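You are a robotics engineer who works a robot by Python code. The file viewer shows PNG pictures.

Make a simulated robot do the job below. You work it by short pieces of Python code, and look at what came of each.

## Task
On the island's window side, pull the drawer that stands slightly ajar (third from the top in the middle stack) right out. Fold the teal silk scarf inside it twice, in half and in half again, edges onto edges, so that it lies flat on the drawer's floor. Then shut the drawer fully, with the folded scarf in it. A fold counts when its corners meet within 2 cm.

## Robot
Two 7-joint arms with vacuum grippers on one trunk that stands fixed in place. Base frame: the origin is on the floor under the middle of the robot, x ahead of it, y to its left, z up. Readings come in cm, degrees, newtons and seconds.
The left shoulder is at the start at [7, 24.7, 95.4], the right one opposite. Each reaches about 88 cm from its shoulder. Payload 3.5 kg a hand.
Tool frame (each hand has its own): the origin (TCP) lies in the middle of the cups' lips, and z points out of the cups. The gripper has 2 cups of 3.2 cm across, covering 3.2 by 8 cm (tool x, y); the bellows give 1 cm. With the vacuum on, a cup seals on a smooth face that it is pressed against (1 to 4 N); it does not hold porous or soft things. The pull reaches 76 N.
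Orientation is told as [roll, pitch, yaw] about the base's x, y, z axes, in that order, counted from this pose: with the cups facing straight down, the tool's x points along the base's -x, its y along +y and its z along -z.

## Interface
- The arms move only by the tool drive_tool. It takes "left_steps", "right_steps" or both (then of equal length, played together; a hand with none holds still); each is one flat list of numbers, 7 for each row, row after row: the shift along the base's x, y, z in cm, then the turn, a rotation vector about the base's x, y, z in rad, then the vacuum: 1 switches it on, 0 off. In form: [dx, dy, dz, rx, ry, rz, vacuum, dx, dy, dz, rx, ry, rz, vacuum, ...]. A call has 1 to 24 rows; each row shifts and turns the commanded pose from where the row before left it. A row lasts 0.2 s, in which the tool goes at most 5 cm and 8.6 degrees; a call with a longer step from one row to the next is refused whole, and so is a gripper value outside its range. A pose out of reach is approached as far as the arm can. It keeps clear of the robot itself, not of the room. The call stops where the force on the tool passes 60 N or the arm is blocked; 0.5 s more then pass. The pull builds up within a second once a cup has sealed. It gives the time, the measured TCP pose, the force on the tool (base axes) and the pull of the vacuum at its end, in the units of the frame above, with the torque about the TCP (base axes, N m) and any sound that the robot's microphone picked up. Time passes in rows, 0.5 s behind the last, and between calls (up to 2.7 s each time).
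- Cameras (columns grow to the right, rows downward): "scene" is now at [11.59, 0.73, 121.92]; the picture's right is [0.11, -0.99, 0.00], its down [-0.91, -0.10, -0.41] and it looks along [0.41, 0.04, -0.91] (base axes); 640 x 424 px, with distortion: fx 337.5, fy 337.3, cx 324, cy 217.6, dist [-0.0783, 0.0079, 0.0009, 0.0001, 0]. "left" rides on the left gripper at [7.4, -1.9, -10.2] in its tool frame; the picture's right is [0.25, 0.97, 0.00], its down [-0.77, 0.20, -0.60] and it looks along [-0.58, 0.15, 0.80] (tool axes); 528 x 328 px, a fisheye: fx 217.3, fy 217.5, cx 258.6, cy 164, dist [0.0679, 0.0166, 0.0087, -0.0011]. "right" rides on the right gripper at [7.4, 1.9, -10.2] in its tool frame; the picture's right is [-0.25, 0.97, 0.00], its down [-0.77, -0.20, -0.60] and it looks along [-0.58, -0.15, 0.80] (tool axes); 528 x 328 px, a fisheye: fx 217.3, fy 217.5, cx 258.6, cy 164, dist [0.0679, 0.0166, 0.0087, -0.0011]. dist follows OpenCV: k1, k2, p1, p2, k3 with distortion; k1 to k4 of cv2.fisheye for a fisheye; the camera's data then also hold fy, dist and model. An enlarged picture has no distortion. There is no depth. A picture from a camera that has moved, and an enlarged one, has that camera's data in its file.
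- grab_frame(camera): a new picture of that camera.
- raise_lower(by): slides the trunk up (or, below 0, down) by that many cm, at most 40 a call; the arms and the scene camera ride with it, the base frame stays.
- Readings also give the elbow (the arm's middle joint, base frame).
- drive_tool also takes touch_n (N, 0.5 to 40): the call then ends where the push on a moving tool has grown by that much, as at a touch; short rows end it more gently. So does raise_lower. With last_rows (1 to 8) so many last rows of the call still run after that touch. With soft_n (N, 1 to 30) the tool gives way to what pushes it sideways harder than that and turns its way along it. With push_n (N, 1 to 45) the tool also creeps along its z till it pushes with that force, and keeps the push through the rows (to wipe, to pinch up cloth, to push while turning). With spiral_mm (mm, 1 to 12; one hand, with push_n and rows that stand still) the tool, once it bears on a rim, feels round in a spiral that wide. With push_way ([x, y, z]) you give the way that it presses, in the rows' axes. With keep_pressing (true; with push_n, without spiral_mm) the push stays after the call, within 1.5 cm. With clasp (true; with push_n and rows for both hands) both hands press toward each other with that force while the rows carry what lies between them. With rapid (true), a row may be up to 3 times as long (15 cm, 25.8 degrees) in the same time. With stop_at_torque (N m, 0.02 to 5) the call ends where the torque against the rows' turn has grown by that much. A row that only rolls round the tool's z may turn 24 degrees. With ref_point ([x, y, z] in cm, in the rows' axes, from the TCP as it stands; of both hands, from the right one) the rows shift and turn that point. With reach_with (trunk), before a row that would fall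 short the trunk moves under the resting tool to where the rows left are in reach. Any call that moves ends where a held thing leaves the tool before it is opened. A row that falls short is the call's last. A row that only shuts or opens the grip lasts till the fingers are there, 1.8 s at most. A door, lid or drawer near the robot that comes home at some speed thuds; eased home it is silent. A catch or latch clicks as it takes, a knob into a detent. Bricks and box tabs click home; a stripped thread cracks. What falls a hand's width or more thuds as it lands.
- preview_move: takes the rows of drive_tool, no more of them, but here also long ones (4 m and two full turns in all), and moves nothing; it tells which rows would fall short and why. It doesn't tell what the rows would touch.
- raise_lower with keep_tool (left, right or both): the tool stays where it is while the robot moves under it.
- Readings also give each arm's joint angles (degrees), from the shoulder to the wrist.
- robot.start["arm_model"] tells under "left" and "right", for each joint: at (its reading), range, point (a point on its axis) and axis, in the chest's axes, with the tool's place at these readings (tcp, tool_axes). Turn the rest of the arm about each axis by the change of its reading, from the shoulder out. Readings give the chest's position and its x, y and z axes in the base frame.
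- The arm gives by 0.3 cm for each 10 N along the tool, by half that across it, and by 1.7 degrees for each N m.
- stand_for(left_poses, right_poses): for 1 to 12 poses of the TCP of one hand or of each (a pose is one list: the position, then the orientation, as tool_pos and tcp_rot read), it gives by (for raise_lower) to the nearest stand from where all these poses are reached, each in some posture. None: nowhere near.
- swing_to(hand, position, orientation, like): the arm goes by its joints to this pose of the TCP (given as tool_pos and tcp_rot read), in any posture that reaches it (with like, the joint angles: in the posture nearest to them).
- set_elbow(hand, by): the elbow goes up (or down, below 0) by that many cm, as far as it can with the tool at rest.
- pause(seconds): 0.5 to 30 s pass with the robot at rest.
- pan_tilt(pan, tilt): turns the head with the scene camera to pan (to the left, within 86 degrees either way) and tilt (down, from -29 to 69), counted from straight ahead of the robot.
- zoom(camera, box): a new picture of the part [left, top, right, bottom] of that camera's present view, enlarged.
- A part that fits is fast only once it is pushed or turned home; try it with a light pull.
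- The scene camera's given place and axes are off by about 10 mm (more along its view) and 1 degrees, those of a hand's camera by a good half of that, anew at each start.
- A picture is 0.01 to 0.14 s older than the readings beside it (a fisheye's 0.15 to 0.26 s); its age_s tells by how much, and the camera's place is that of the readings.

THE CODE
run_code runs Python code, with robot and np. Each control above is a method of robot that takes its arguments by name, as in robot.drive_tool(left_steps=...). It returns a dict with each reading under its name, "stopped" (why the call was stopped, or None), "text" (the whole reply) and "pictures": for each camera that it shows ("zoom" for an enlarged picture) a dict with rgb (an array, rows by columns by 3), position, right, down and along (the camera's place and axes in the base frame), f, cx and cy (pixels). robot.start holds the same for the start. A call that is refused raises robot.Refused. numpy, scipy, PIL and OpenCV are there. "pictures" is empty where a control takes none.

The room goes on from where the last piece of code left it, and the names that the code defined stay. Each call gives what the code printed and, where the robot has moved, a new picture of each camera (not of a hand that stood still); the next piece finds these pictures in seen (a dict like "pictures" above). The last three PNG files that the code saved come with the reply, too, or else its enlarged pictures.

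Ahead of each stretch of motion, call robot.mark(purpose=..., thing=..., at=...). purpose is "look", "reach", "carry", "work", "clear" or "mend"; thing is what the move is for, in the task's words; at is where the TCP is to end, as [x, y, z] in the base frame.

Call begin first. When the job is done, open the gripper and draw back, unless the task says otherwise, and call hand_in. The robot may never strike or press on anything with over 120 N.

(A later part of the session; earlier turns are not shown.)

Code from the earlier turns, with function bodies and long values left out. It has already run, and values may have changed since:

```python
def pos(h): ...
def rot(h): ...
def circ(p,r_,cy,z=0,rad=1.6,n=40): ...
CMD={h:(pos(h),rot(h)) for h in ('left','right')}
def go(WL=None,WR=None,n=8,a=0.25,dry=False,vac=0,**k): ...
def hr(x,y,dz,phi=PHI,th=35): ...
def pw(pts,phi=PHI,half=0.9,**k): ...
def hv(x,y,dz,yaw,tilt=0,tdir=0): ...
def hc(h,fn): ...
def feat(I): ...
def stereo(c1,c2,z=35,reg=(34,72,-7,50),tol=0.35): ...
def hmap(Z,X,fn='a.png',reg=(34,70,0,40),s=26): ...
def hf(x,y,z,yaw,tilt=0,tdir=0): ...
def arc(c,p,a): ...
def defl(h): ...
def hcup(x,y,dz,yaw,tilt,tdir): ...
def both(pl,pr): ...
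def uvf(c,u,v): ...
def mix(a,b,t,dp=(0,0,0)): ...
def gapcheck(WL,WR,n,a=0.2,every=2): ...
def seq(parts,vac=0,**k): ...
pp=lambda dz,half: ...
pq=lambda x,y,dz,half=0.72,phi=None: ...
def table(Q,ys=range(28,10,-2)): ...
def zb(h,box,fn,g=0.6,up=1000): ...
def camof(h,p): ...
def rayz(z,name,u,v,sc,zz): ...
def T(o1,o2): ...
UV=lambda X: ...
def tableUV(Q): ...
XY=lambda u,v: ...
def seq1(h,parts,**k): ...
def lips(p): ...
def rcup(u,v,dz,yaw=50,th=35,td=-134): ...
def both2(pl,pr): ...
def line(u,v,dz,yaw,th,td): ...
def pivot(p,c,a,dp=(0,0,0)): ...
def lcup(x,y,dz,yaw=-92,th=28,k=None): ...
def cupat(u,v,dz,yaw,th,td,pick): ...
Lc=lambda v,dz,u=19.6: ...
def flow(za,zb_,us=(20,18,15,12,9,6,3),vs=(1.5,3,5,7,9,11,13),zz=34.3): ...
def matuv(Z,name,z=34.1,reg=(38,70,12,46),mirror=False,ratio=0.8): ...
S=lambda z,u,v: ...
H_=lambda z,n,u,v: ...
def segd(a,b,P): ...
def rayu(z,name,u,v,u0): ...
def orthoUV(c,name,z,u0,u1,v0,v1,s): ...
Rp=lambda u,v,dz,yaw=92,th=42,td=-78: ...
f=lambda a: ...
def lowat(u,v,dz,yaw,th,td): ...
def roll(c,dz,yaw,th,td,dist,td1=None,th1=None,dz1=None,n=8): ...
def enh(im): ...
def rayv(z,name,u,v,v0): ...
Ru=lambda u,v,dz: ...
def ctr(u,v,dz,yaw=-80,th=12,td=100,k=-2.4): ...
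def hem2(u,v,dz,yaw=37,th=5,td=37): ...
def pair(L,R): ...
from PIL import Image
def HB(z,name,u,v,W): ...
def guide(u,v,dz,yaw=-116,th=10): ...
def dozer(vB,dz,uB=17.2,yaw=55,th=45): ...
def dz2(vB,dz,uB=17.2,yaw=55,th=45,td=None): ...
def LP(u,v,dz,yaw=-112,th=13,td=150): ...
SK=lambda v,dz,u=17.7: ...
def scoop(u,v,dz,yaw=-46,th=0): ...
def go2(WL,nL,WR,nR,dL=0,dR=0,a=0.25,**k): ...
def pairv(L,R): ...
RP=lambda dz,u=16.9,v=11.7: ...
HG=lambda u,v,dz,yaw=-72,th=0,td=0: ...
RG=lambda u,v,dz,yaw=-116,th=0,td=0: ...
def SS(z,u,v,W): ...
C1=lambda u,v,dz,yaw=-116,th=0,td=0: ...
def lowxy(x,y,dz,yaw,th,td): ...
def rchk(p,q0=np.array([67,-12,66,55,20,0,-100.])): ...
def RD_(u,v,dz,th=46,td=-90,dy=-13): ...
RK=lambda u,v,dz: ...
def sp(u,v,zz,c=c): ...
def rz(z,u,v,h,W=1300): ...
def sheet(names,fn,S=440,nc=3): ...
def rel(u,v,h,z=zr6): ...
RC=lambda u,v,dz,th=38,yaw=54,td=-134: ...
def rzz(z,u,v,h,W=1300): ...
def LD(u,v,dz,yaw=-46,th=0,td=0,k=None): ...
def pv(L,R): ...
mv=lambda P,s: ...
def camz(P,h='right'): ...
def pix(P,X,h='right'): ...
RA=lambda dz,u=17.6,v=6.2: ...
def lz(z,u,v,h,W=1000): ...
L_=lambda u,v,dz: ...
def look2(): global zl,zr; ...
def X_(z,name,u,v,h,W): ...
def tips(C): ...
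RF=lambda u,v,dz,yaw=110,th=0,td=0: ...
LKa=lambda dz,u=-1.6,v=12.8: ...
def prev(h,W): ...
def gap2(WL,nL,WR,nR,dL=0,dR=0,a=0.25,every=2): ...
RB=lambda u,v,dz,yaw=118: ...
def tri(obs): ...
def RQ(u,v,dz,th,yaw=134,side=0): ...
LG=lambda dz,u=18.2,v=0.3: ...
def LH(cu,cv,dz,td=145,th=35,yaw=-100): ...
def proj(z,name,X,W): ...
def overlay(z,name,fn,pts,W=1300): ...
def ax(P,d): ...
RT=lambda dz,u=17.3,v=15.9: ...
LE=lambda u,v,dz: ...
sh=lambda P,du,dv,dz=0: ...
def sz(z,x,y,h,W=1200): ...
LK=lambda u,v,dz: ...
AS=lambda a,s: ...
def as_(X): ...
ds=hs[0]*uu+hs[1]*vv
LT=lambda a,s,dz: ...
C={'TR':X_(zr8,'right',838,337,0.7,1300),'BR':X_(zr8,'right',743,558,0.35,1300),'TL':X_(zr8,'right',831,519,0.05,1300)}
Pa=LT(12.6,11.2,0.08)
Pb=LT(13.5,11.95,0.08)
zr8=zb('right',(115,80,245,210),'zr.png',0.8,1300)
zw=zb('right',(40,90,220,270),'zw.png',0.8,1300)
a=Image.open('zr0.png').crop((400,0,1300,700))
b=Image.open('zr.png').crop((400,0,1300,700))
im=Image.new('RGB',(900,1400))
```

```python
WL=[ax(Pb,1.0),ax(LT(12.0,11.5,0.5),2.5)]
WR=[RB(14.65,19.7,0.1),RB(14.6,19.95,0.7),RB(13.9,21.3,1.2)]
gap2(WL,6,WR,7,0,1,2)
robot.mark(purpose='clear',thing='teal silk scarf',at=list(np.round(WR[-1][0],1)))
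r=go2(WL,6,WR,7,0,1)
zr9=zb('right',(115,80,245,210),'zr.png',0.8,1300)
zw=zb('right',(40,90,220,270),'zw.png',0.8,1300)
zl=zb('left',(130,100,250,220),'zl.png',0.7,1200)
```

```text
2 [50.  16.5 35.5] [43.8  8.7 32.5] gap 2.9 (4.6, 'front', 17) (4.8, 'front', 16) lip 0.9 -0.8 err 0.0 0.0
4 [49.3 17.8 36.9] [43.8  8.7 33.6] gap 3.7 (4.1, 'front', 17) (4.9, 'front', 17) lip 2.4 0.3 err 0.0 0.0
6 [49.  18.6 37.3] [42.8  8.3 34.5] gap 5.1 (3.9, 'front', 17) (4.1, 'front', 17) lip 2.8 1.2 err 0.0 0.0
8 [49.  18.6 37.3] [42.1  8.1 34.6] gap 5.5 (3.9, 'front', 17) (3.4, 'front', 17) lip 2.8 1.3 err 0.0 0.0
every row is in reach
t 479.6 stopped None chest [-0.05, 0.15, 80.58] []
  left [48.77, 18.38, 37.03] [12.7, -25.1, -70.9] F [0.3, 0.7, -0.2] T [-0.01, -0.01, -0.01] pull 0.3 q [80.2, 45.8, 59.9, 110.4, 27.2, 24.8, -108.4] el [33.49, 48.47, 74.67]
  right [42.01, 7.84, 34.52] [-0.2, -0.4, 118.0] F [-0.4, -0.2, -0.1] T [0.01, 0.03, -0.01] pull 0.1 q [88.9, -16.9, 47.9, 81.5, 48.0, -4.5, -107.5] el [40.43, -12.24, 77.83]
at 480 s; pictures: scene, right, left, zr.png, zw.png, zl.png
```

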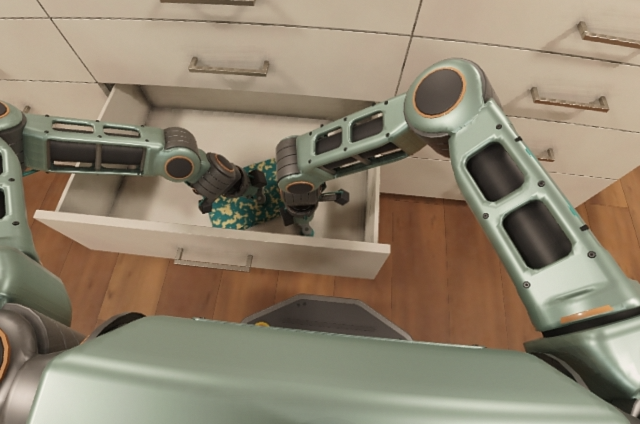

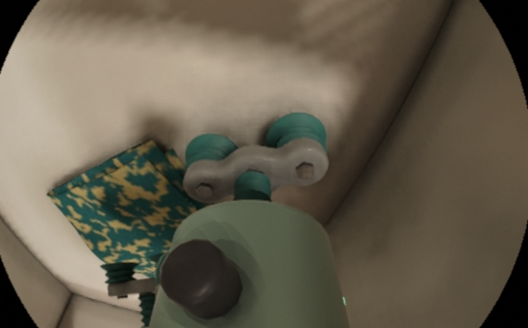

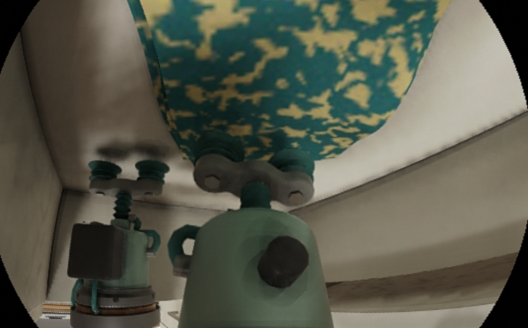

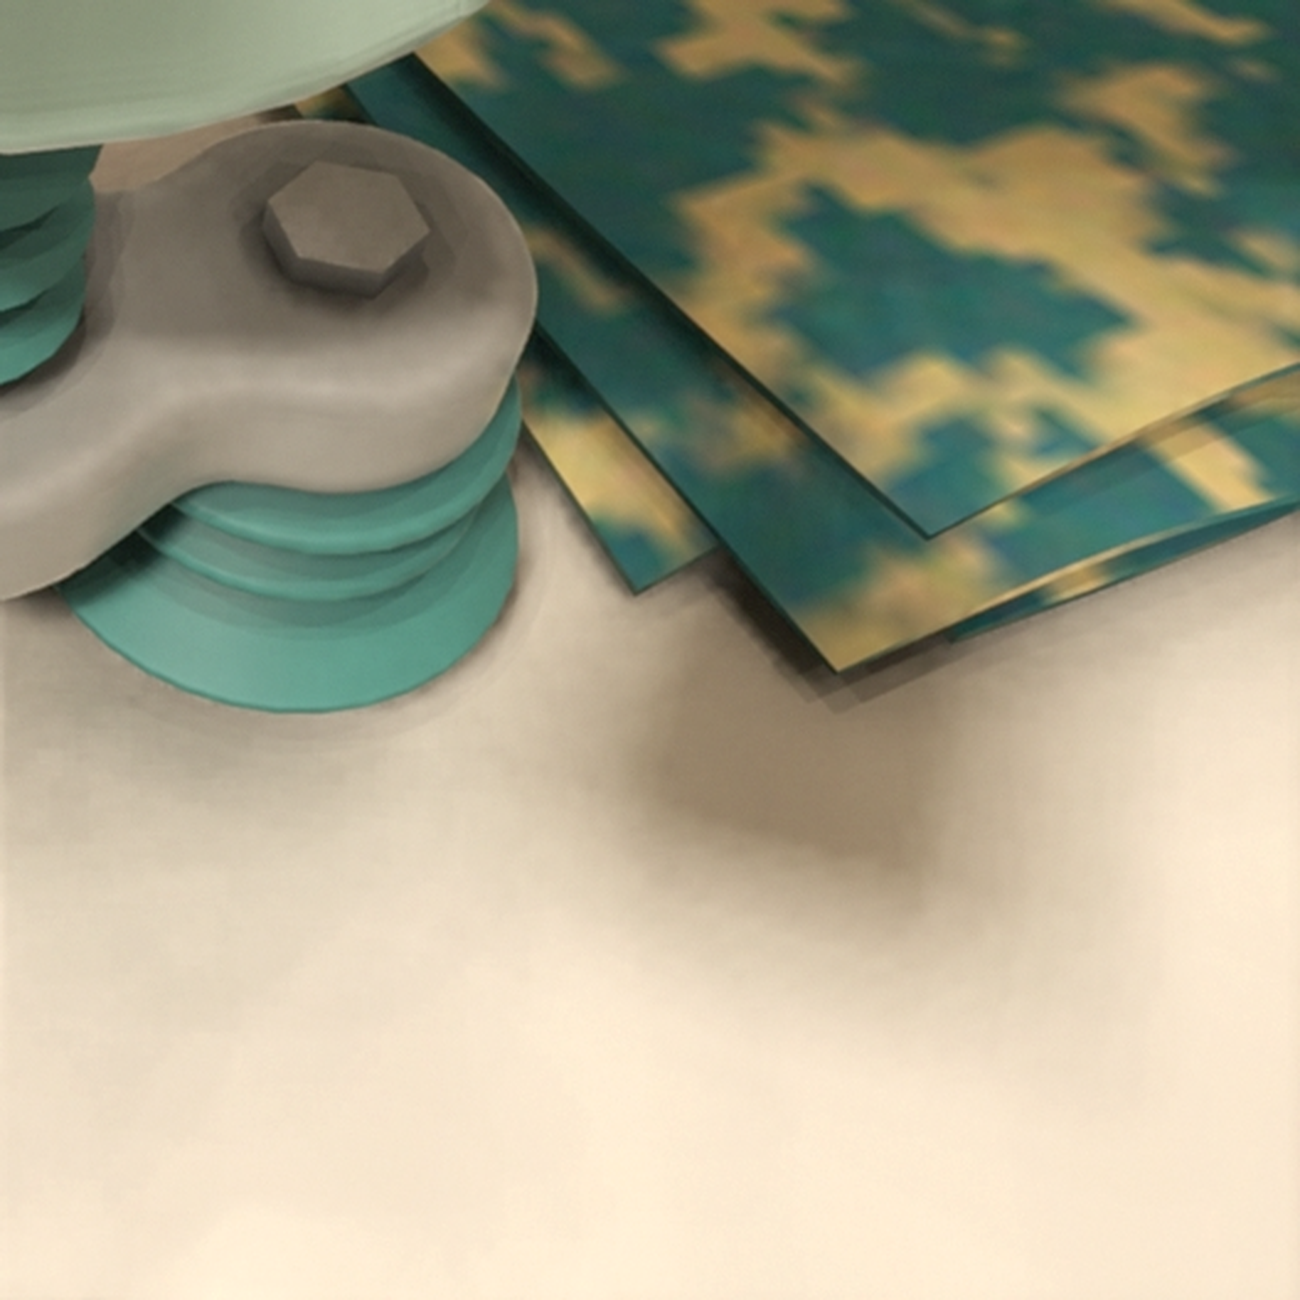

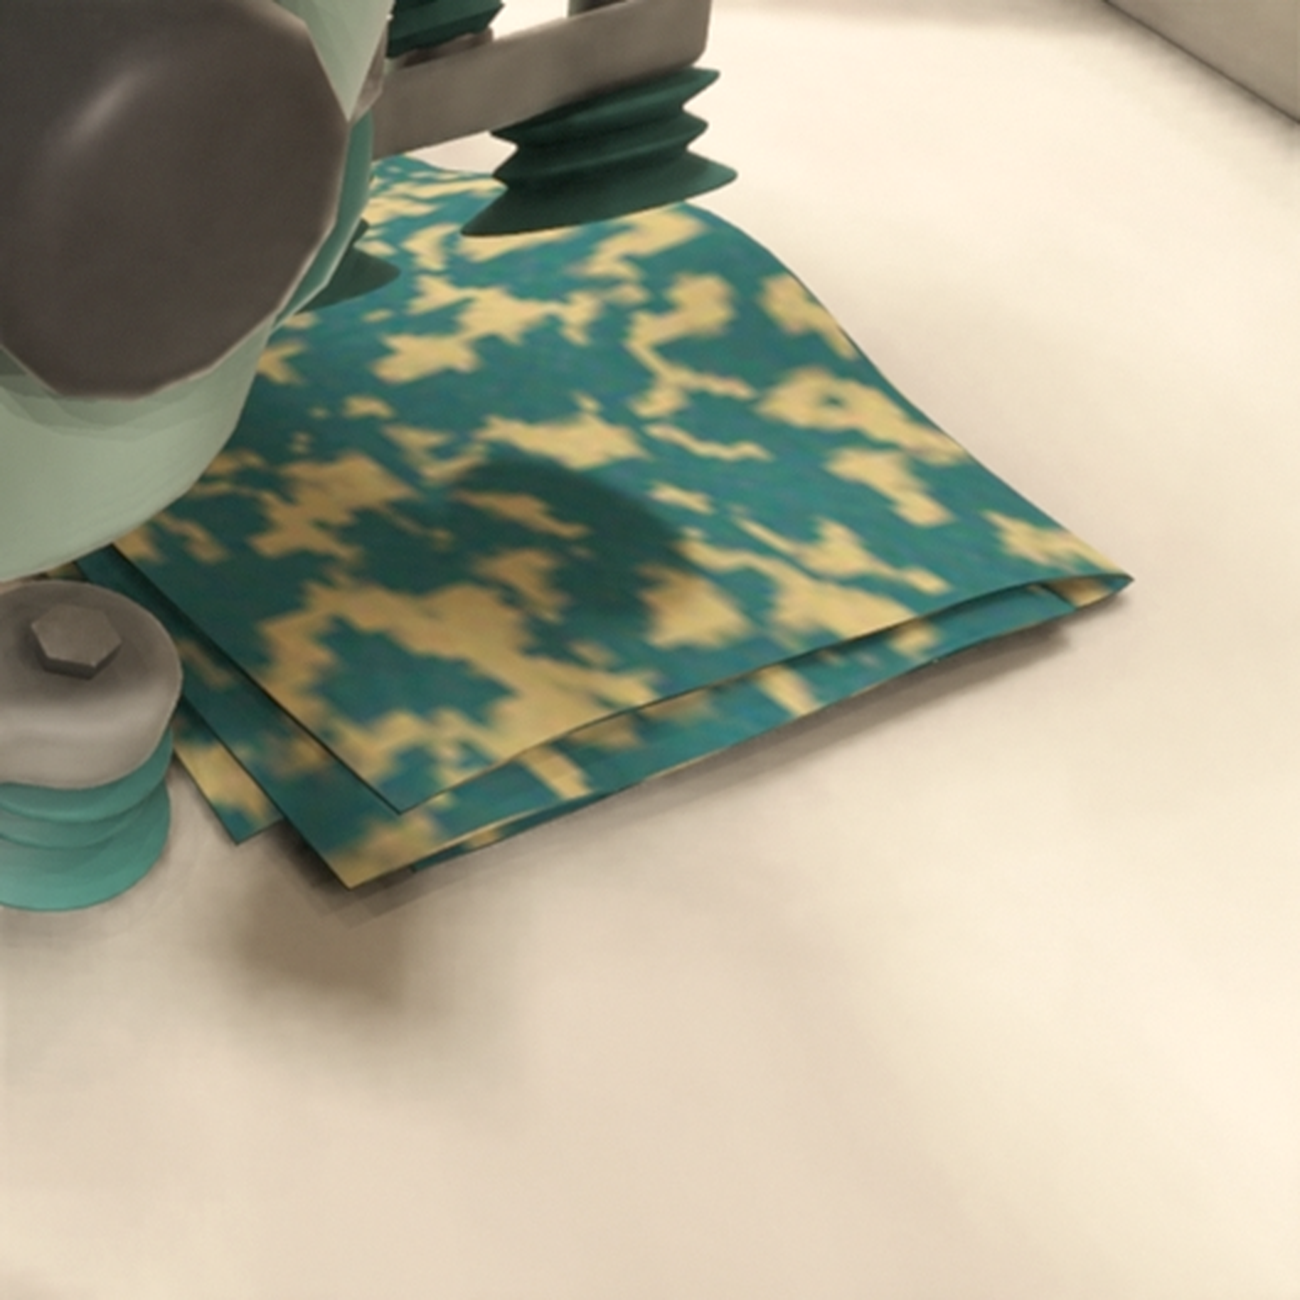

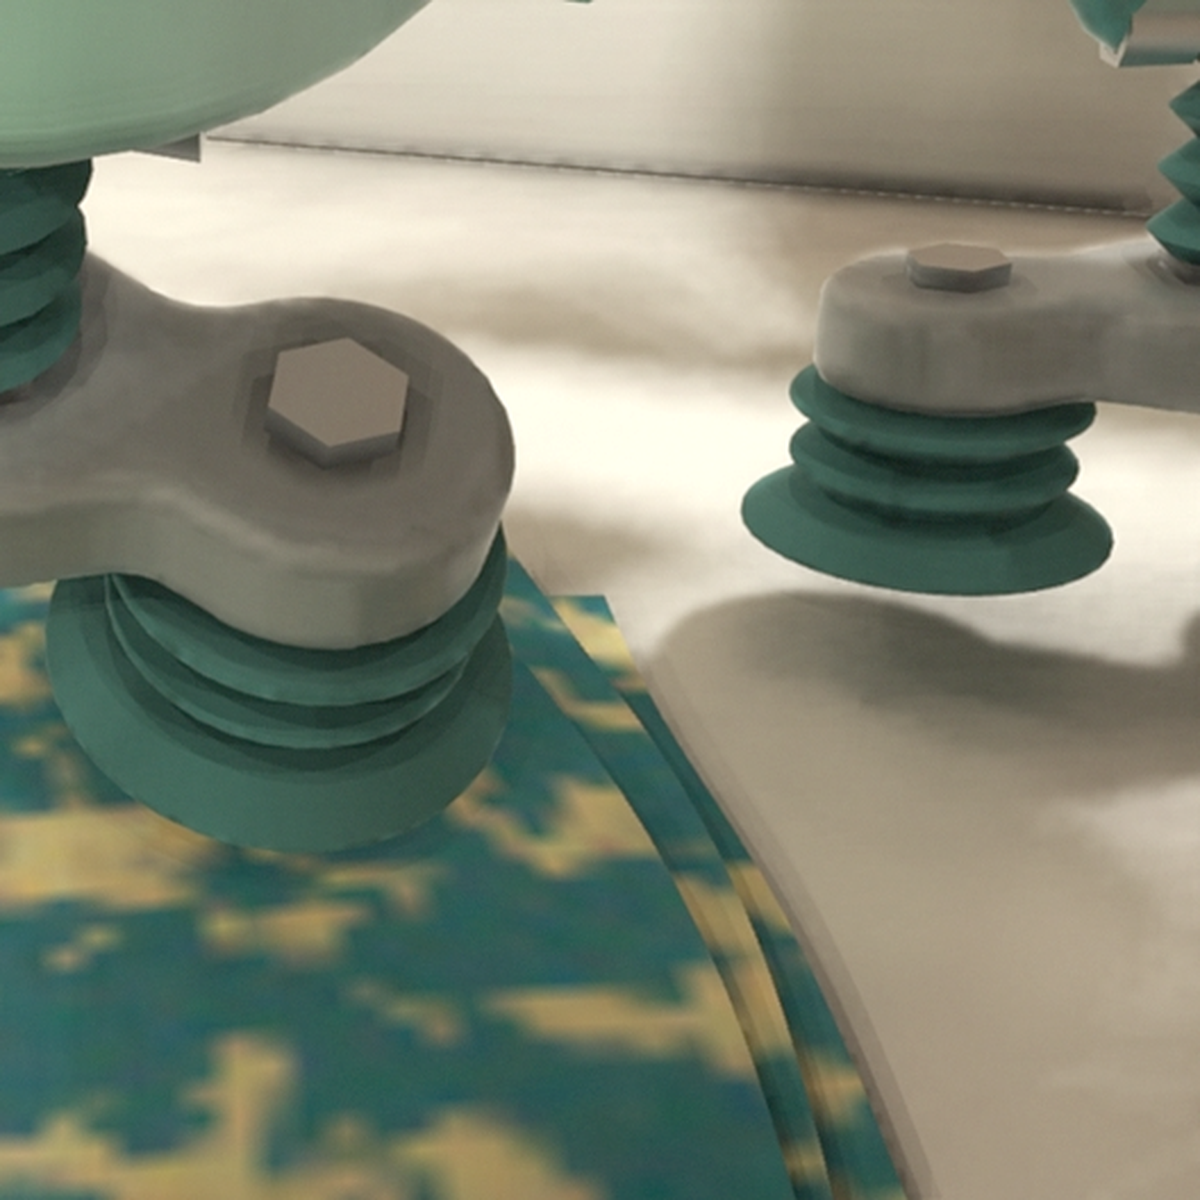

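```python
for hT,hB in ((0.5,0.3),(0.7,0.4),(0.9,0.55)):
    C={'TR':X_(zr9,'right',931,539,hT,1300),'BR':X_(zr9,'right',838,673,hB,1300),'BL':X_(zr9,'right',637,593,0.12,1300),'TL':X_(zr9,'right',951,641,0.05,1300)}
    print({k:list(as_(X)) for k,X in C.items()}); tips(C)
X,res=tri([(zr9,'right',637,593,1300),(zl,'left',607,597,1200)]); print(as_(X),res)
print('cam',as_(np.array(zr9['position'])))
z2=zb('right',(135,125,190,180),'z2.png',0.8,1300)
```

```text
{'TR': [np.float64(19.35), np.float64(13.51), np.float64(0.5)], 'BR': [np.float64(20.0), np.float64(14.68), np.float64(0.3)], 'BL': [np.float64(18.9), np.float64(15.5), np.float64(0.12)], 'TL': [np.float64(19.94), np.float64(13.56), np.float64(0.05)]}
TR [16.25 17.11  0.5 ]  BR [16.66 18.38  0.3 ]  BL [15.41 18.97  0.12]  TL [16.83 17.27  0.05]  
{'TR-BR': 1.35, 'TR-BL': 2.08, 'TR-TL': 0.75, 'BR-BL': 1.39, 'BR-TL': 1.15, 'BL-TL': 2.21}
{'TR': [np.float64(19.43), np.float64(13.69), np.float64(0.7)], 'BR': [np.float64(20.03), np.float64(14.75), np.float64(0.4)], 'BL': [np.float64(18.9), np.float64(15.5), np.float64(0.12)], 'TL': [np.float64(19.94), np.float64(13.56), np.float64(0.05)]}
TR [16.3 17.3  0.7]  BR [16.68 18.46  0.4 ]  BL [15.41 18.97  0.12]  TL [16.83 17.27  0.05]  
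{'TR-BR': 1.26, 'TR-BL': 1.98, 'TR-TL': 0.83, 'BR-BL': 1.39, 'BR-TL': 1.25, 'BL-TL': 2.21}
{'TR': [np.float64(19.52), np.float64(13.86), np.float64(0.9)], 'BR': [np.float64(20.09), np.float64(14.86), np.float64(0.55)], 'BL': [np.float64(18.9), np.float64(15.5), np.float64(0.12)], 'TL': [np.float64(19.94), np.float64(13.56), np.float64(0.05)]}
TR [16.35 17.49  0.9 ]  BR [16.71 18.58  0.55]  BL [15.41 18.97  0.12]  TL [16.83 17.27  0.05]  
{'TR-BR': 1.2, 'TR-BL': 1.92, 'TR-TL': 1.0, 'BR-BL': 1.42, 'BR-TL': 1.4, 'BL-TL': 2.21}
[18.92 15.45  0.13] [0.06, 0.06]
cam [25.19 23.17 11.45]
at 480 s; pictures: z2.png
```

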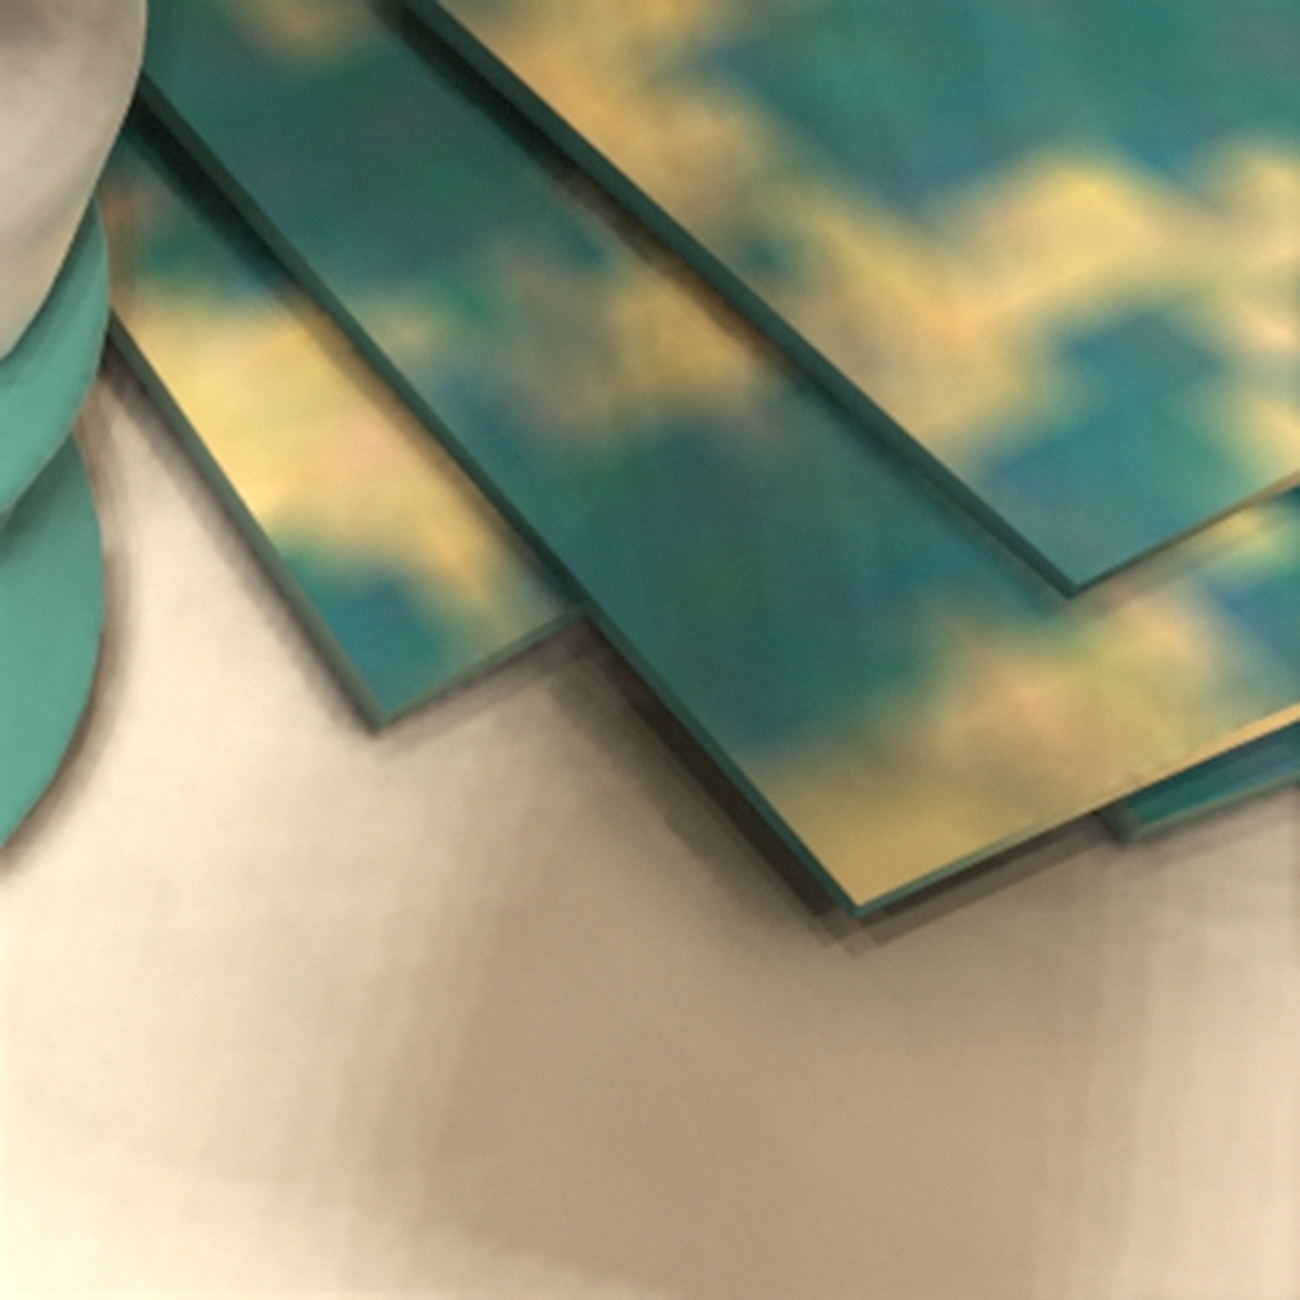

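```python
for px in [(522,425),(580,508),(295,103)]: print('BL hem',as_(X_(zr9,'right',*px,0.12,1300)))
for px in [(537,322),(712,540),(345,88)]: print('BR hem',as_(X_(zr9,'right',*px,0.35,1300)))
for h in (0.4,0.6,0.8): print('G',as_(X_(zw,'right',1134,579,h,1300)),"G'",as_(X_(zw,'right',1075,607,h,1300)),[list(as_(X_(zw,'right',*p,h,1300))[:2]) for p in [(1020,497),(900,395)]])
def LW(a,s,dz,yaw,th,td):
    """low cup's rim point furthest along +s is at (a,s)"""
    p=hv(0,0,dz,yaw,th,td); k=min((2.4,-2.4),key=lambda k:(p[0]+p[1].apply([0,k,0]))[2]); A=circ(p[0],p[1],k,n=145); e=A[(A[:,:2]@ds).argmax()]
    return (p[0]+np.r_[XY(*AS(a,s))-e[:2],0],p[1]),e[2]-33.3
for yaw in (-130,-110,-90,-70,-50):
    for th,td in ((22,165),(28,165),(28,180),(34,165),(22,185)):
        P,eh=LW(17.3,0.0,-0.2,yaw,th,td); g=pv(P,RB(*AS(17,16),-1)); L=sorted(lips(P),key=lambda q:q[2])
        print(yaw,th,td,'gap %.1f'%g[0],g[2],'err %.1f cam %.1f'%(g[4],camz(P,'left')),'eh %.2f'%eh,'other',as_(L[1]),np.round(g[6]))
```

```text
BL hem [17.26 15.49  0.12]
BL hem [18.1  15.49  0.12]
BL hem [13.34 15.5   0.12]
BR hem [16.52 14.99  0.35]
BR hem [18.78 14.89  0.35]
BR hem [13.53 15.15  0.35]
G [19.25 -0.16  0.4 ] G' [19.39  1.33  0.4 ] [[np.float64(17.24), np.float64(-0.49)], [np.float64(14.4), np.float64(-1.36)]]
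G [19.33  0.27  0.6 ] G' [19.48  1.73  0.6 ] [[np.float64(17.37), np.float64(-0.06)], [np.float64(14.57), np.float64(-0.91)]]
G [19.42  0.69  0.8 ] G' [19.56  2.13  0.8 ] [[np.float64(17.49), np.float64(0.37)], [np.float64(14.75), np.float64(-0.47)]]
-130 22 165 gap 7.0 (4.8, 'h2', 14) err 0.0 cam 12.1 eh 0.11 other [20.42 -1.78  1.53] [  90.   21.   43.   81.   28.   10. -157.]
-130 28 165 gap 6.0 (6.7, 'cab', 9) err 0.0 cam 12.1 eh 0.17 other [20.3  -1.67  1.94] [  89.   23.   43.   85.   23.   18. -159.]
-130 28 180 gap 4.1 (6.5, 'cab', 9) err 0.0 cam 12.9 eh 0.04 other [20.73 -1.37  1.63] [  90.   19.   42.   84.   31.   22. -154.]
-130 34 165 gap 5.3 (7.7, 'cab', 9) err 0.0 cam 12.0 eh 0.25 other [20.08 -1.53  2.33] [  89.   25.   41.   89.   17.   25. -161.]
-130 22 185 gap 5.2 (4.8, 'h2', 13) err 0.0 cam 12.9 eh -0.02 other [20.96 -1.43  1.17] [  90.   16.   42.   79.   36.   13. -153.]
-110 22 165 gap 7.8 (4.4, 'h2', 14) err 0.0 cam 11.1 eh 0.11 other [19.62 -3.24  1.69] [  87.   23.   49.   80.   32.   11. -142.]
-110 28 165 gap 6.8 (6.3, 'h2', 14) err 0.0 cam 10.9 eh 0.17 other [19.49 -3.11  2.14] [  87.   26.   48.   84.   26.   18. -144.]
-110 28 180 gap 4.8 (6.2, 'h2', 13) err 0.0 cam 11.8 eh 0.04 other [19.91 -2.76  2.02] [  87.   22.   48.   84.   34.   23. -139.]
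-110 34 165 gap 6.1 (8.3, 'h2', 13) err 0.0 cam 10.5 eh 0.25 other [19.26 -2.96  2.57] [  86.   29.   47.   88.   20.   25. -147.]
-110 22 185 gap 6.0 (4.3, 'h2', 13) err 0.0 cam 12.1 eh -0.02 other [20.15 -2.84  1.53] [  87.   19.   48.   78.   39.   15. -138.]
-90 22 165 gap 8.5 (4.2, 'h2', 14) err 0.0 cam 10.1 eh 0.11 other [18.4  -4.37  1.64] [  85.   26.   54.   79.   35.   12. -126.]
-90 28 165 gap 7.5 (6.2, 'h2', 14) err 0.0 cam 9.6 eh 0.17 other [18.27 -4.25  2.08] [  84.   29.   54.   84.   29.   19. -128.]
-90 28 180 gap 5.5 (6.1, 'h2', 13) err 0.0 cam 10.6 eh 0.04 other [18.65 -3.86  2.15] [  85.   25.   54.   83.   36.   25. -124.]
-90 34 165 gap 6.9 (8.2, 'h2', 13) err 0.0 cam 9.0 eh 0.25 other [18.04 -4.1   2.49] [  83.   32.   53.   88.   22.   25. -131.]
-90 22 185 gap 6.6 (4.1, 'h2', 13) err 0.0 cam 11.1 eh -0.02 other [18.91 -3.94  1.69] [  85.   22.   54.   78.   42.   17. -123.]
-70 22 165 gap 8.9 (4.3, 'h2', 13) err 0.0 cam 9.1 eh 0.11 other [16.89 -5.04  1.37] [  82.   29.   60.   79.   37.   14. -111.]
-70 28 165 gap 8.1 (6.3, 'h2', 13) err 0.0 cam 8.4 eh 0.17 other [16.79 -4.94  1.75] [  81.   32.   60.   84.   31.   20. -113.]
-70 28 180 gap 6.0 (6.1, 'h2', 13) err 0.0 cam 9.3 eh 0.04 other [17.13 -4.52  2.02] [  82.   28.   59.   84.   38.   26. -109.]
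-70 34 165 gap 7.5 (8.4, 'h2', 13) err 0.0 cam 7.6 eh 0.25 other [16.59 -4.82  2.1 ] [  80.   35.   59.   88.   23.   26. -116.]
-70 22 185 gap 7.0 (4.1, 'h2', 13) err 0.0 cam 10.1 eh -0.02 other [17.37 -4.58  1.64] [  82.   25.   59.   78.   44.   19. -107.]
-50 22 165 gap 9.2 (4.6, 'h2', 13) err 0.0 cam 8.4 eh 0.11 other [15.29 -5.16  0.93] [ 79.  31.  65.  79.  39.  16. -94.]
-50 28 165 gap 8.5 (6.7, 'h2', 13) err 0.0 cam 7.4 eh 0.17 other [15.22 -5.1   1.19] [ 78.  35.  65.  84.  33.  22. -96.]
-50 28 180 gap 6.3 (6.5, 'h2', 13) err 0.0 cam 8.1 eh 0.04 other [15.52 -4.67  1.63] [ 78.  31.  65.  84.  39.  29. -93.]
-50 34 165 gap 8.0 (8.9, 'h2', 13) err 0.0 cam 6.4 eh 0.25 other [15.07 -5.02  1.44] [  76.   37.   64.   88.   25.   27. -100.]
-50 22 185 gap 7.2 (4.3, 'h2', 13) err 0.0 cam 9.1 eh -0.02 other [15.73 -4.69  1.37] [ 80.  27.  65.  79.  46.  22. -90.]
at 480 s; pictures: none, as the robot has not moved
```

```python
LB=lambda a,s,dz: LW(a,s,dz,-108,25,165)[0]
WL=[lowat(*AS(14,5.5),3.2,-88,26,150),LB(17.0,-0.6,2.3),LB(17.3,-1.0,0.5)]
WR=[RB(*AS(16.9,16.7),0.9)]
gap2(WL,12,WR,6,0,4,2)
robot.mark(purpose='reach',thing='teal silk scarf',at=list(np.round(WL[-1][0],1)))
r=go2(WL,12,WR,6,0,4)
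zr10=zb('right',(115,80,245,210),'zr.png',0.8,1300)
zw=zb('right',(30,90,210,270),'zw.png',0.8,1300)
zl=zb('left',(130,60,290,220),'zl.png',0.7,1200)
```

```text
2 [49.9 18.6 37.5] [42.1  8.1 34.6] gap 5.8 (4.8, 'front', 17) (3.4, 'front', 17) lip 2.9 1.3 err 0.0 0.0
4 [52.6 18.6 38. ] [42.1  8.1 34.6] gap 6.7 (7.3, 'front', 17) (3.4, 'front', 17) lip 3.2 1.3 err 0.0 0.0
6 [56.9 18.8 38.2] [42.3  8.5 34.5] gap 7.2 (9.5, 'h2', 15) (3.6, 'front', 17) lip 3.3 1.2 err 0.0 0.0
8 [61.3 19.9 37.8] [42.6  9.4 34.4] gap 8.1 (5.7, 'h2', 16) (3.9, 'front', 17) lip 2.9 1.1 err 0.0 0.0
10 [63.  20.2 37. ] [42.8  9.7 34.3] gap 8.8 (4.3, 'h2', 15) (4.0, 'front', 17) lip 2.1 1.0 err 0.0 0.0
12 [63.3 20.2 35.6] [42.8  9.7 34.3] gap 9.0 (4.4, 'h2', 14) (4.0, 'front', 17) lip 0.6 1.0 err 0.0 0.0
every row is in reach
t 482.2 stopped None chest [0.03, 0.1, 80.57] []
  left [63.16, 20.01, 35.36] [24.6, 1.0, -107.7] F [-0.5, 0.1, -0.3] T [0.02, 0.01, -0.01] pull 0.0 q [85.9, 26.4, 52.0, 80.8, 31.1, 13.9, -143.3] el [39.76, 38.11, 76.22]
  right [42.63, 9.55, 34.32] [-0.2, -0.4, 118.0] F [0.8, -0.2, -0.2] T [0.01, -0.05, -0.01] pull 0.0 q [88.4, -19.4, 47.7, 77.0, 48.3, -7.0, -108.3] el [39.84, -10.62, 77.48]
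at 482 s; pictures: scene, right, left, zr.png, zw.png, zl.png
```

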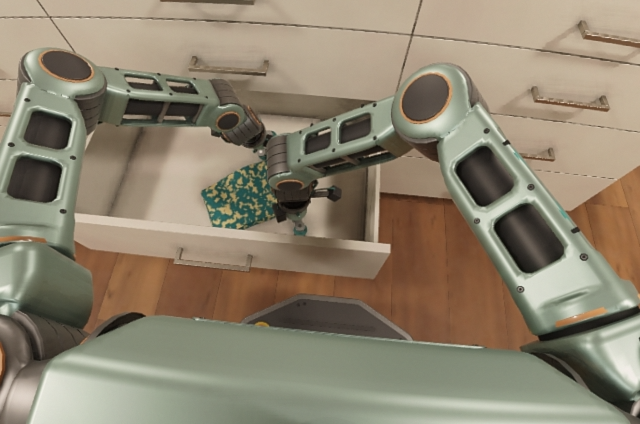

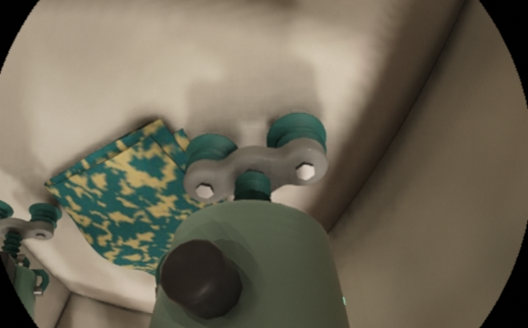

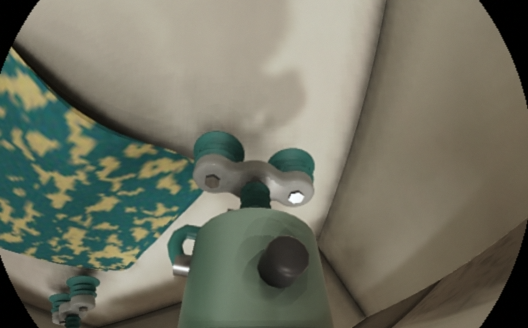

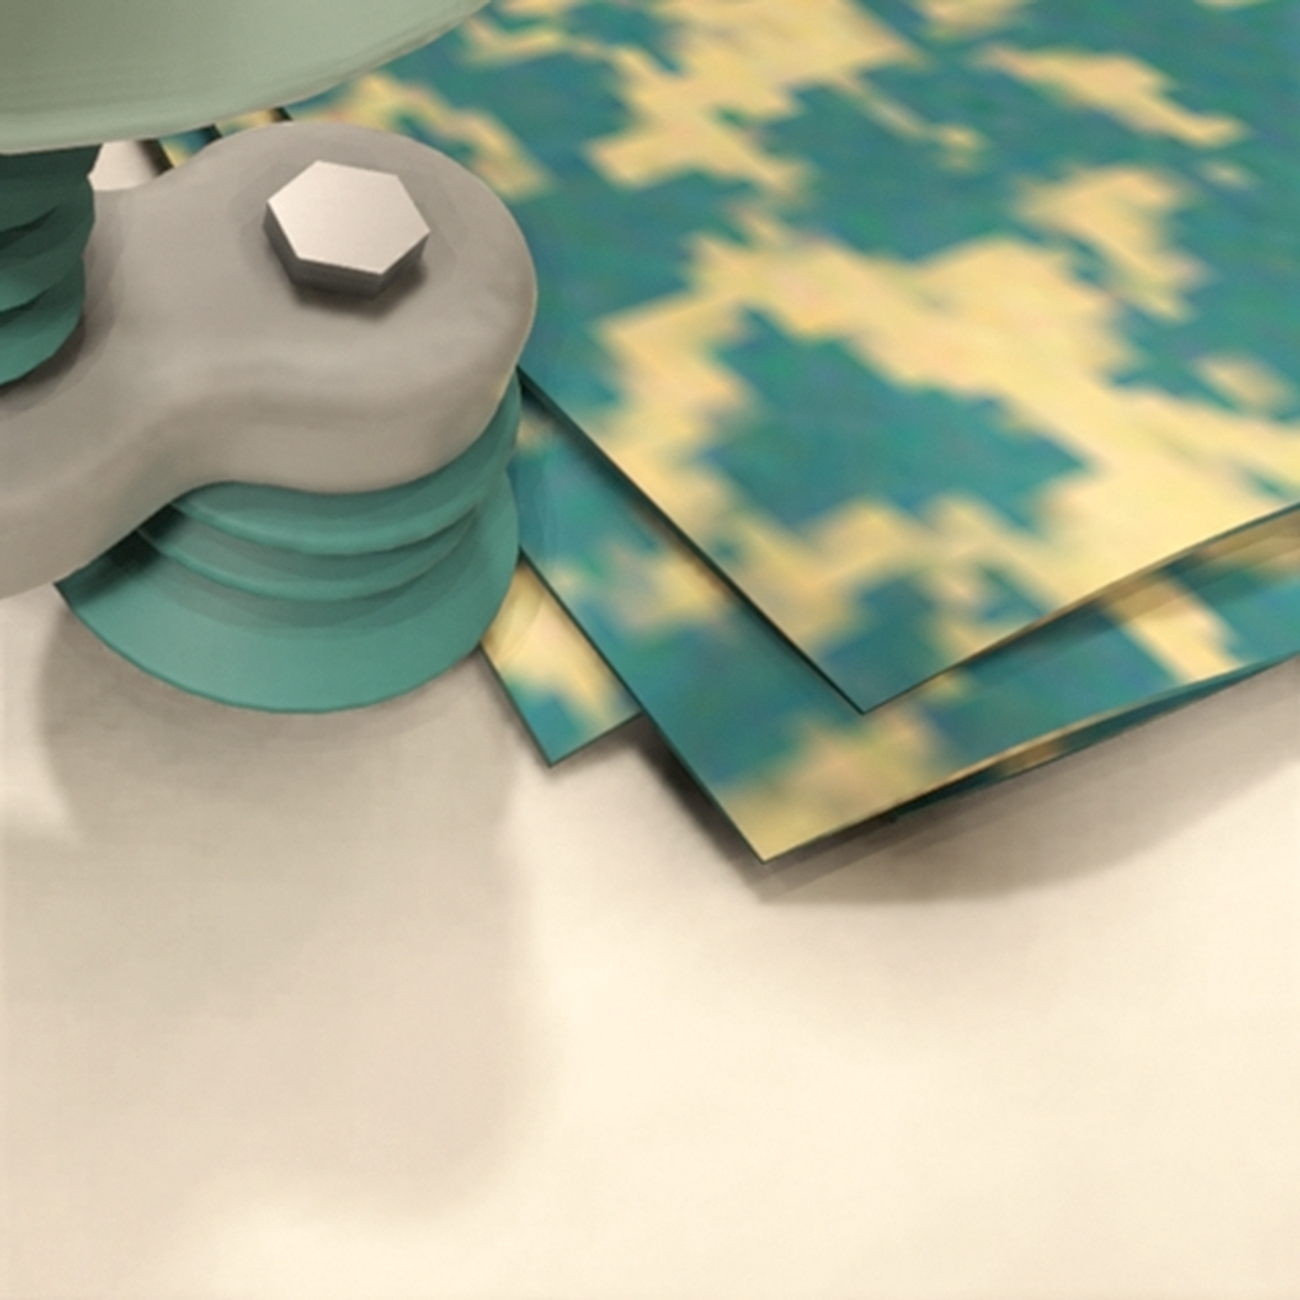

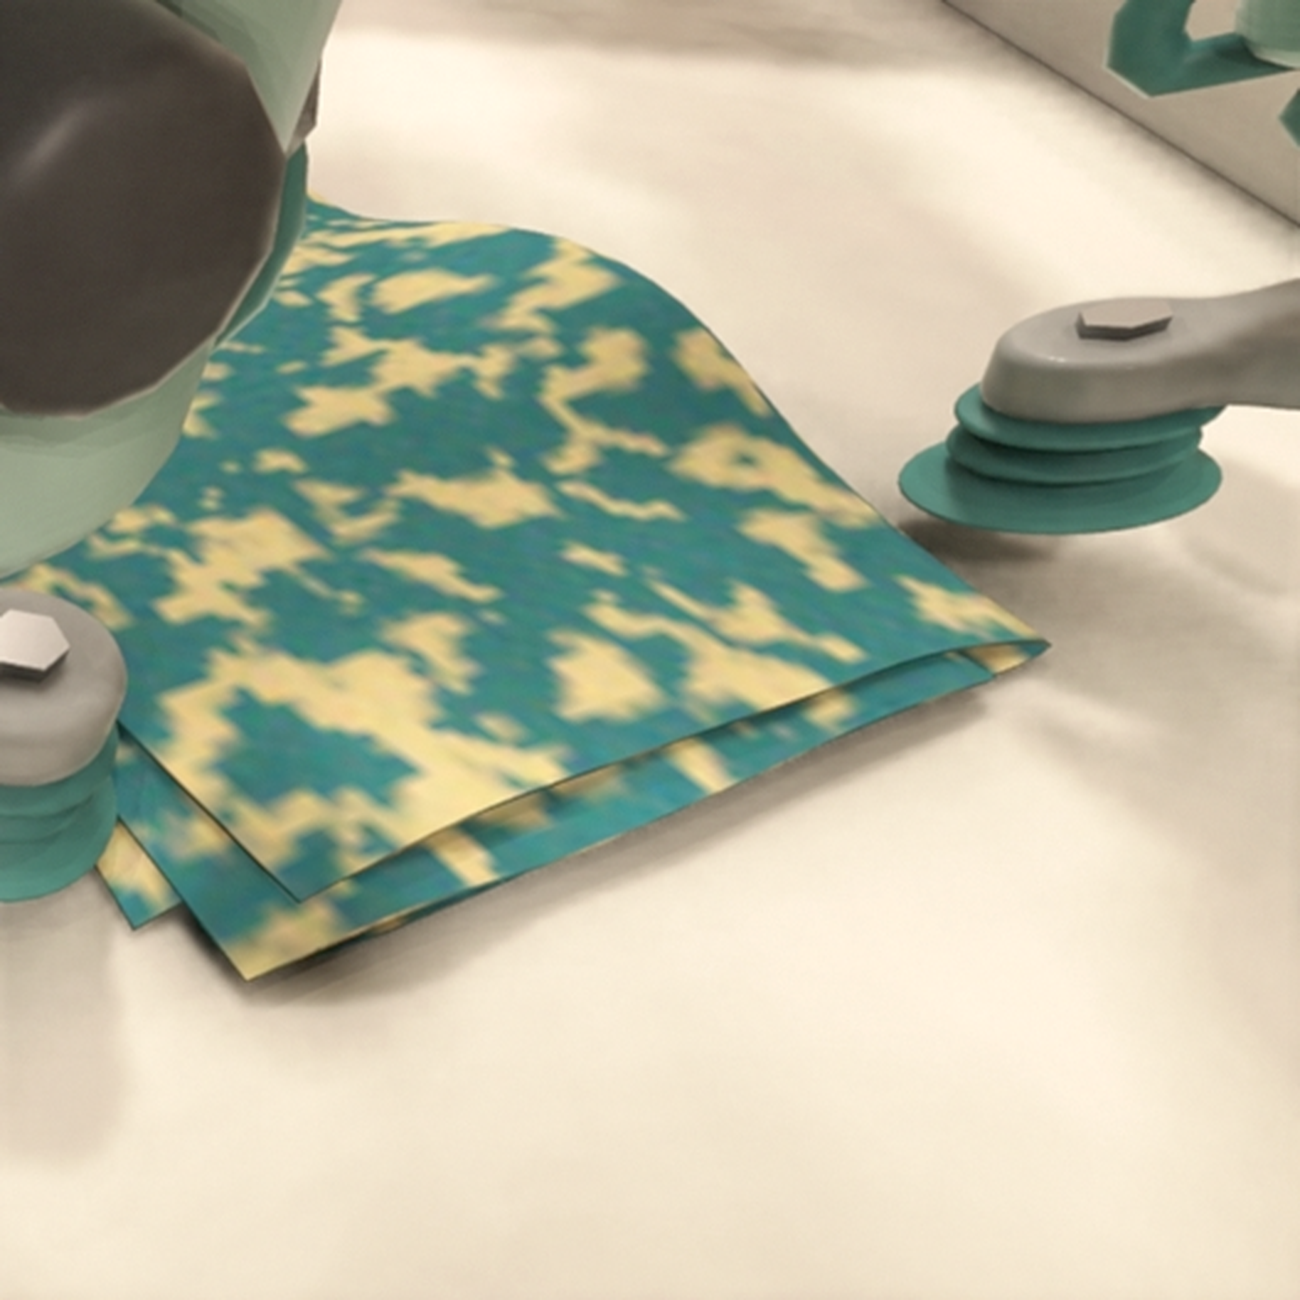

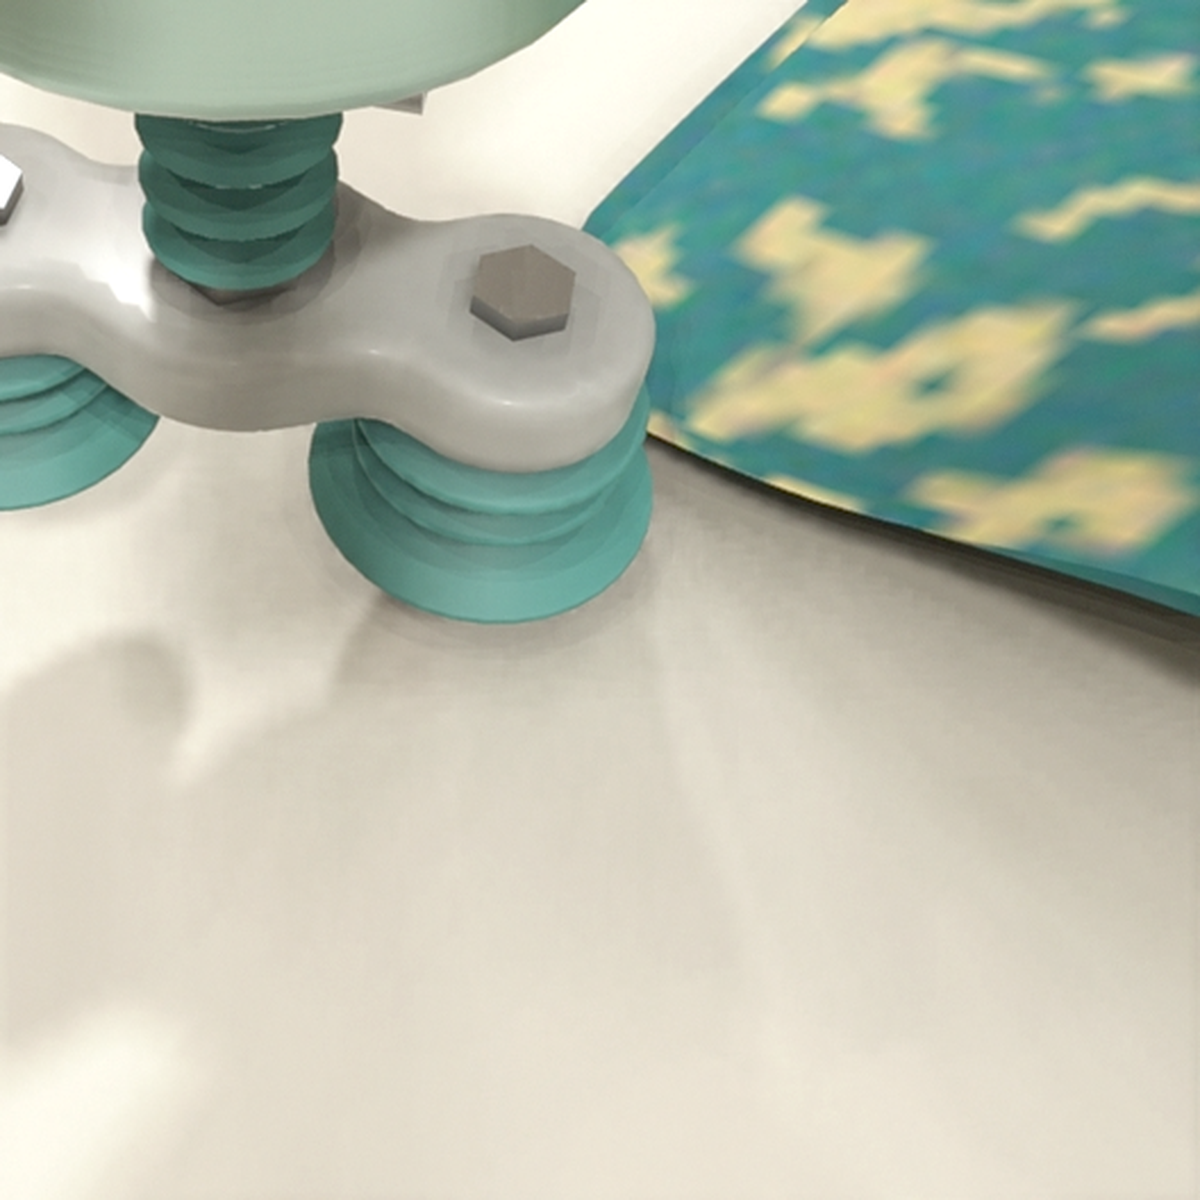

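```python
for a,b in [((745,460),(935,382)),((868,520),(700,418)),((700,365),(1060,522))]:
    X,res=tri([(zw,'right',*a,1300),(zl,'left',*b,1200)]); print(as_(X),res)
for h in (0.5,0.7,0.9): print(h,[list(as_(X_(zl,'left',*p,h,1200))[:2]) for p in [(650,432),(760,483),(950,535)]],[list(as_(X_(zw,'right',*p,h,1300))[:2]) for p in [(1050,646),(950,567),(830,470)]])
def T4(z,TR,BR,BL,TL,hT=0.6,hB=0.35,W=1300):
    C={k:X_(z,'right',*p,h,W) for k,p,h in (('TR',TR,hT),('BR',BR,hB),('BL',BL,0.12),('TL',TL,0.06)) if p}
    print({k:[float(v) for v in as_(X)[:2]] for k,X in C.items()}); ks=list(C); print({a+'-'+b:round(float(np.linalg.norm(C[a]-C[b])),2) for i,a in enumerate(ks) for b in ks[i+1:]}); return C
T4(zr10,(863,713),(764,862),(551,767),(892,822))
print([as_(l) for l in lips((pos('left'),rot('left')))])
```

```text
[14.74  1.06  0.96] [0.26, 0.26]
[16.32 -0.21  0.59] [0.25, 0.25]
[12.85  0.25  1.47] [0.4, 0.4]
0.5 [[np.float64(16.91), np.float64(-0.63)], [np.float64(15.7), np.float64(-0.47)], [np.float64(14.16), np.float64(0.02)]] [[np.float64(19.17), np.float64(0.18)], [np.float64(17.42), np.float64(-0.2)], [np.float64(14.89), np.float64(-0.8)]]
0.7 [[np.float64(16.77), np.float64(-0.71)], [np.float64(15.58), np.float64(-0.56)], [np.float64(14.07), np.float64(-0.07)]] [[np.float64(19.24), np.float64(0.59)], [np.float64(17.52), np.float64(0.21)], [np.float64(15.04), np.float64(-0.38)]]
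0.9 [[np.float64(16.63), np.float64(-0.8)], [np.float64(15.47), np.float64(-0.65)], [np.float64(13.97), np.float64(-0.17)]] [[np.float64(19.31), np.float64(0.99)], [np.float64(17.62), np.float64(0.63)], [np.float64(15.19), np.float64(0.04)]]
{'TR': [19.29, 13.73], 'BR': [19.91, 14.8], 'BL': [18.81, 15.6], 'TL': [19.86, 13.65]}
{'TR-BR': 1.26, 'TR-BL': 1.99, 'TR-TL': 0.79, 'BR-BL': 1.38, 'BR-TL': 1.19, 'BL-TL': 2.21}
[array([19.53, -4.06,  2.39]), array([16.16, -1.28,  0.39])]
at 482 s; pictures: none, as the robot has not moved
```

```python
PL=LB(17.4,-0.65,0.08); PR=RB(*AS(16.8,16.8),-0.7)
robot.mark(purpose='work',thing='teal silk scarf',at=list(np.round(PR[0],1)))
r=go2([LB(17.35,-0.95,0.12),PL],4,[PR],4)
zr11=zb('right',(115,80,245,210),'zr0.png',0.8,1300)
PR1=RB(*AS(17.15,16.05),-0.7)
r=go(WR=PR1,n=5)
zr12=zb('right',(115,80,245,210),'zr.png',0.8,1300)
zw=zb('right',(30,90,210,270),'zw.png',0.8,1300)
```

```text
t 483.3 stopped None chest [0.01, 0.1, 80.58] []
  left [63.0, 19.9, 35.11] [24.8, 1.1, -107.5] F [0.7, 0.6, -0.2] T [-0.02, 0.0, 0.02] pull 0.0 q [85.6, 26.2, 51.8, 80.8, 30.8, 14.2, -143.1] el [39.73, 38.16, 75.9]
  right [42.52, 9.57, 32.71] [-0.2, -0.4, 118.0] F [0.5, -0.2, 3.6] T [0.02, 0.02, 0.02] pull 0.0 q [86.3, -20.3, 46.0, 74.8, 47.2, -6.7, -108.8] el [39.67, -10.53, 76.09]
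t 484.8 stopped None chest [0.01, 0.1, 80.57] []
  right [43.36, 9.77, 32.8] [-0.3, -0.4, 118.0] F [-1.6, 0.7, 3.2] T [0.03, 0.0, 0.01] pull 0.0 q [86.3, -20.6, 45.5, 73.0, 46.9, -8.0, -109.8] el [39.47, -10.12, 76.34]
at 485 s; pictures: scene, right, left, zr0.png, zr.png, zw.png
```

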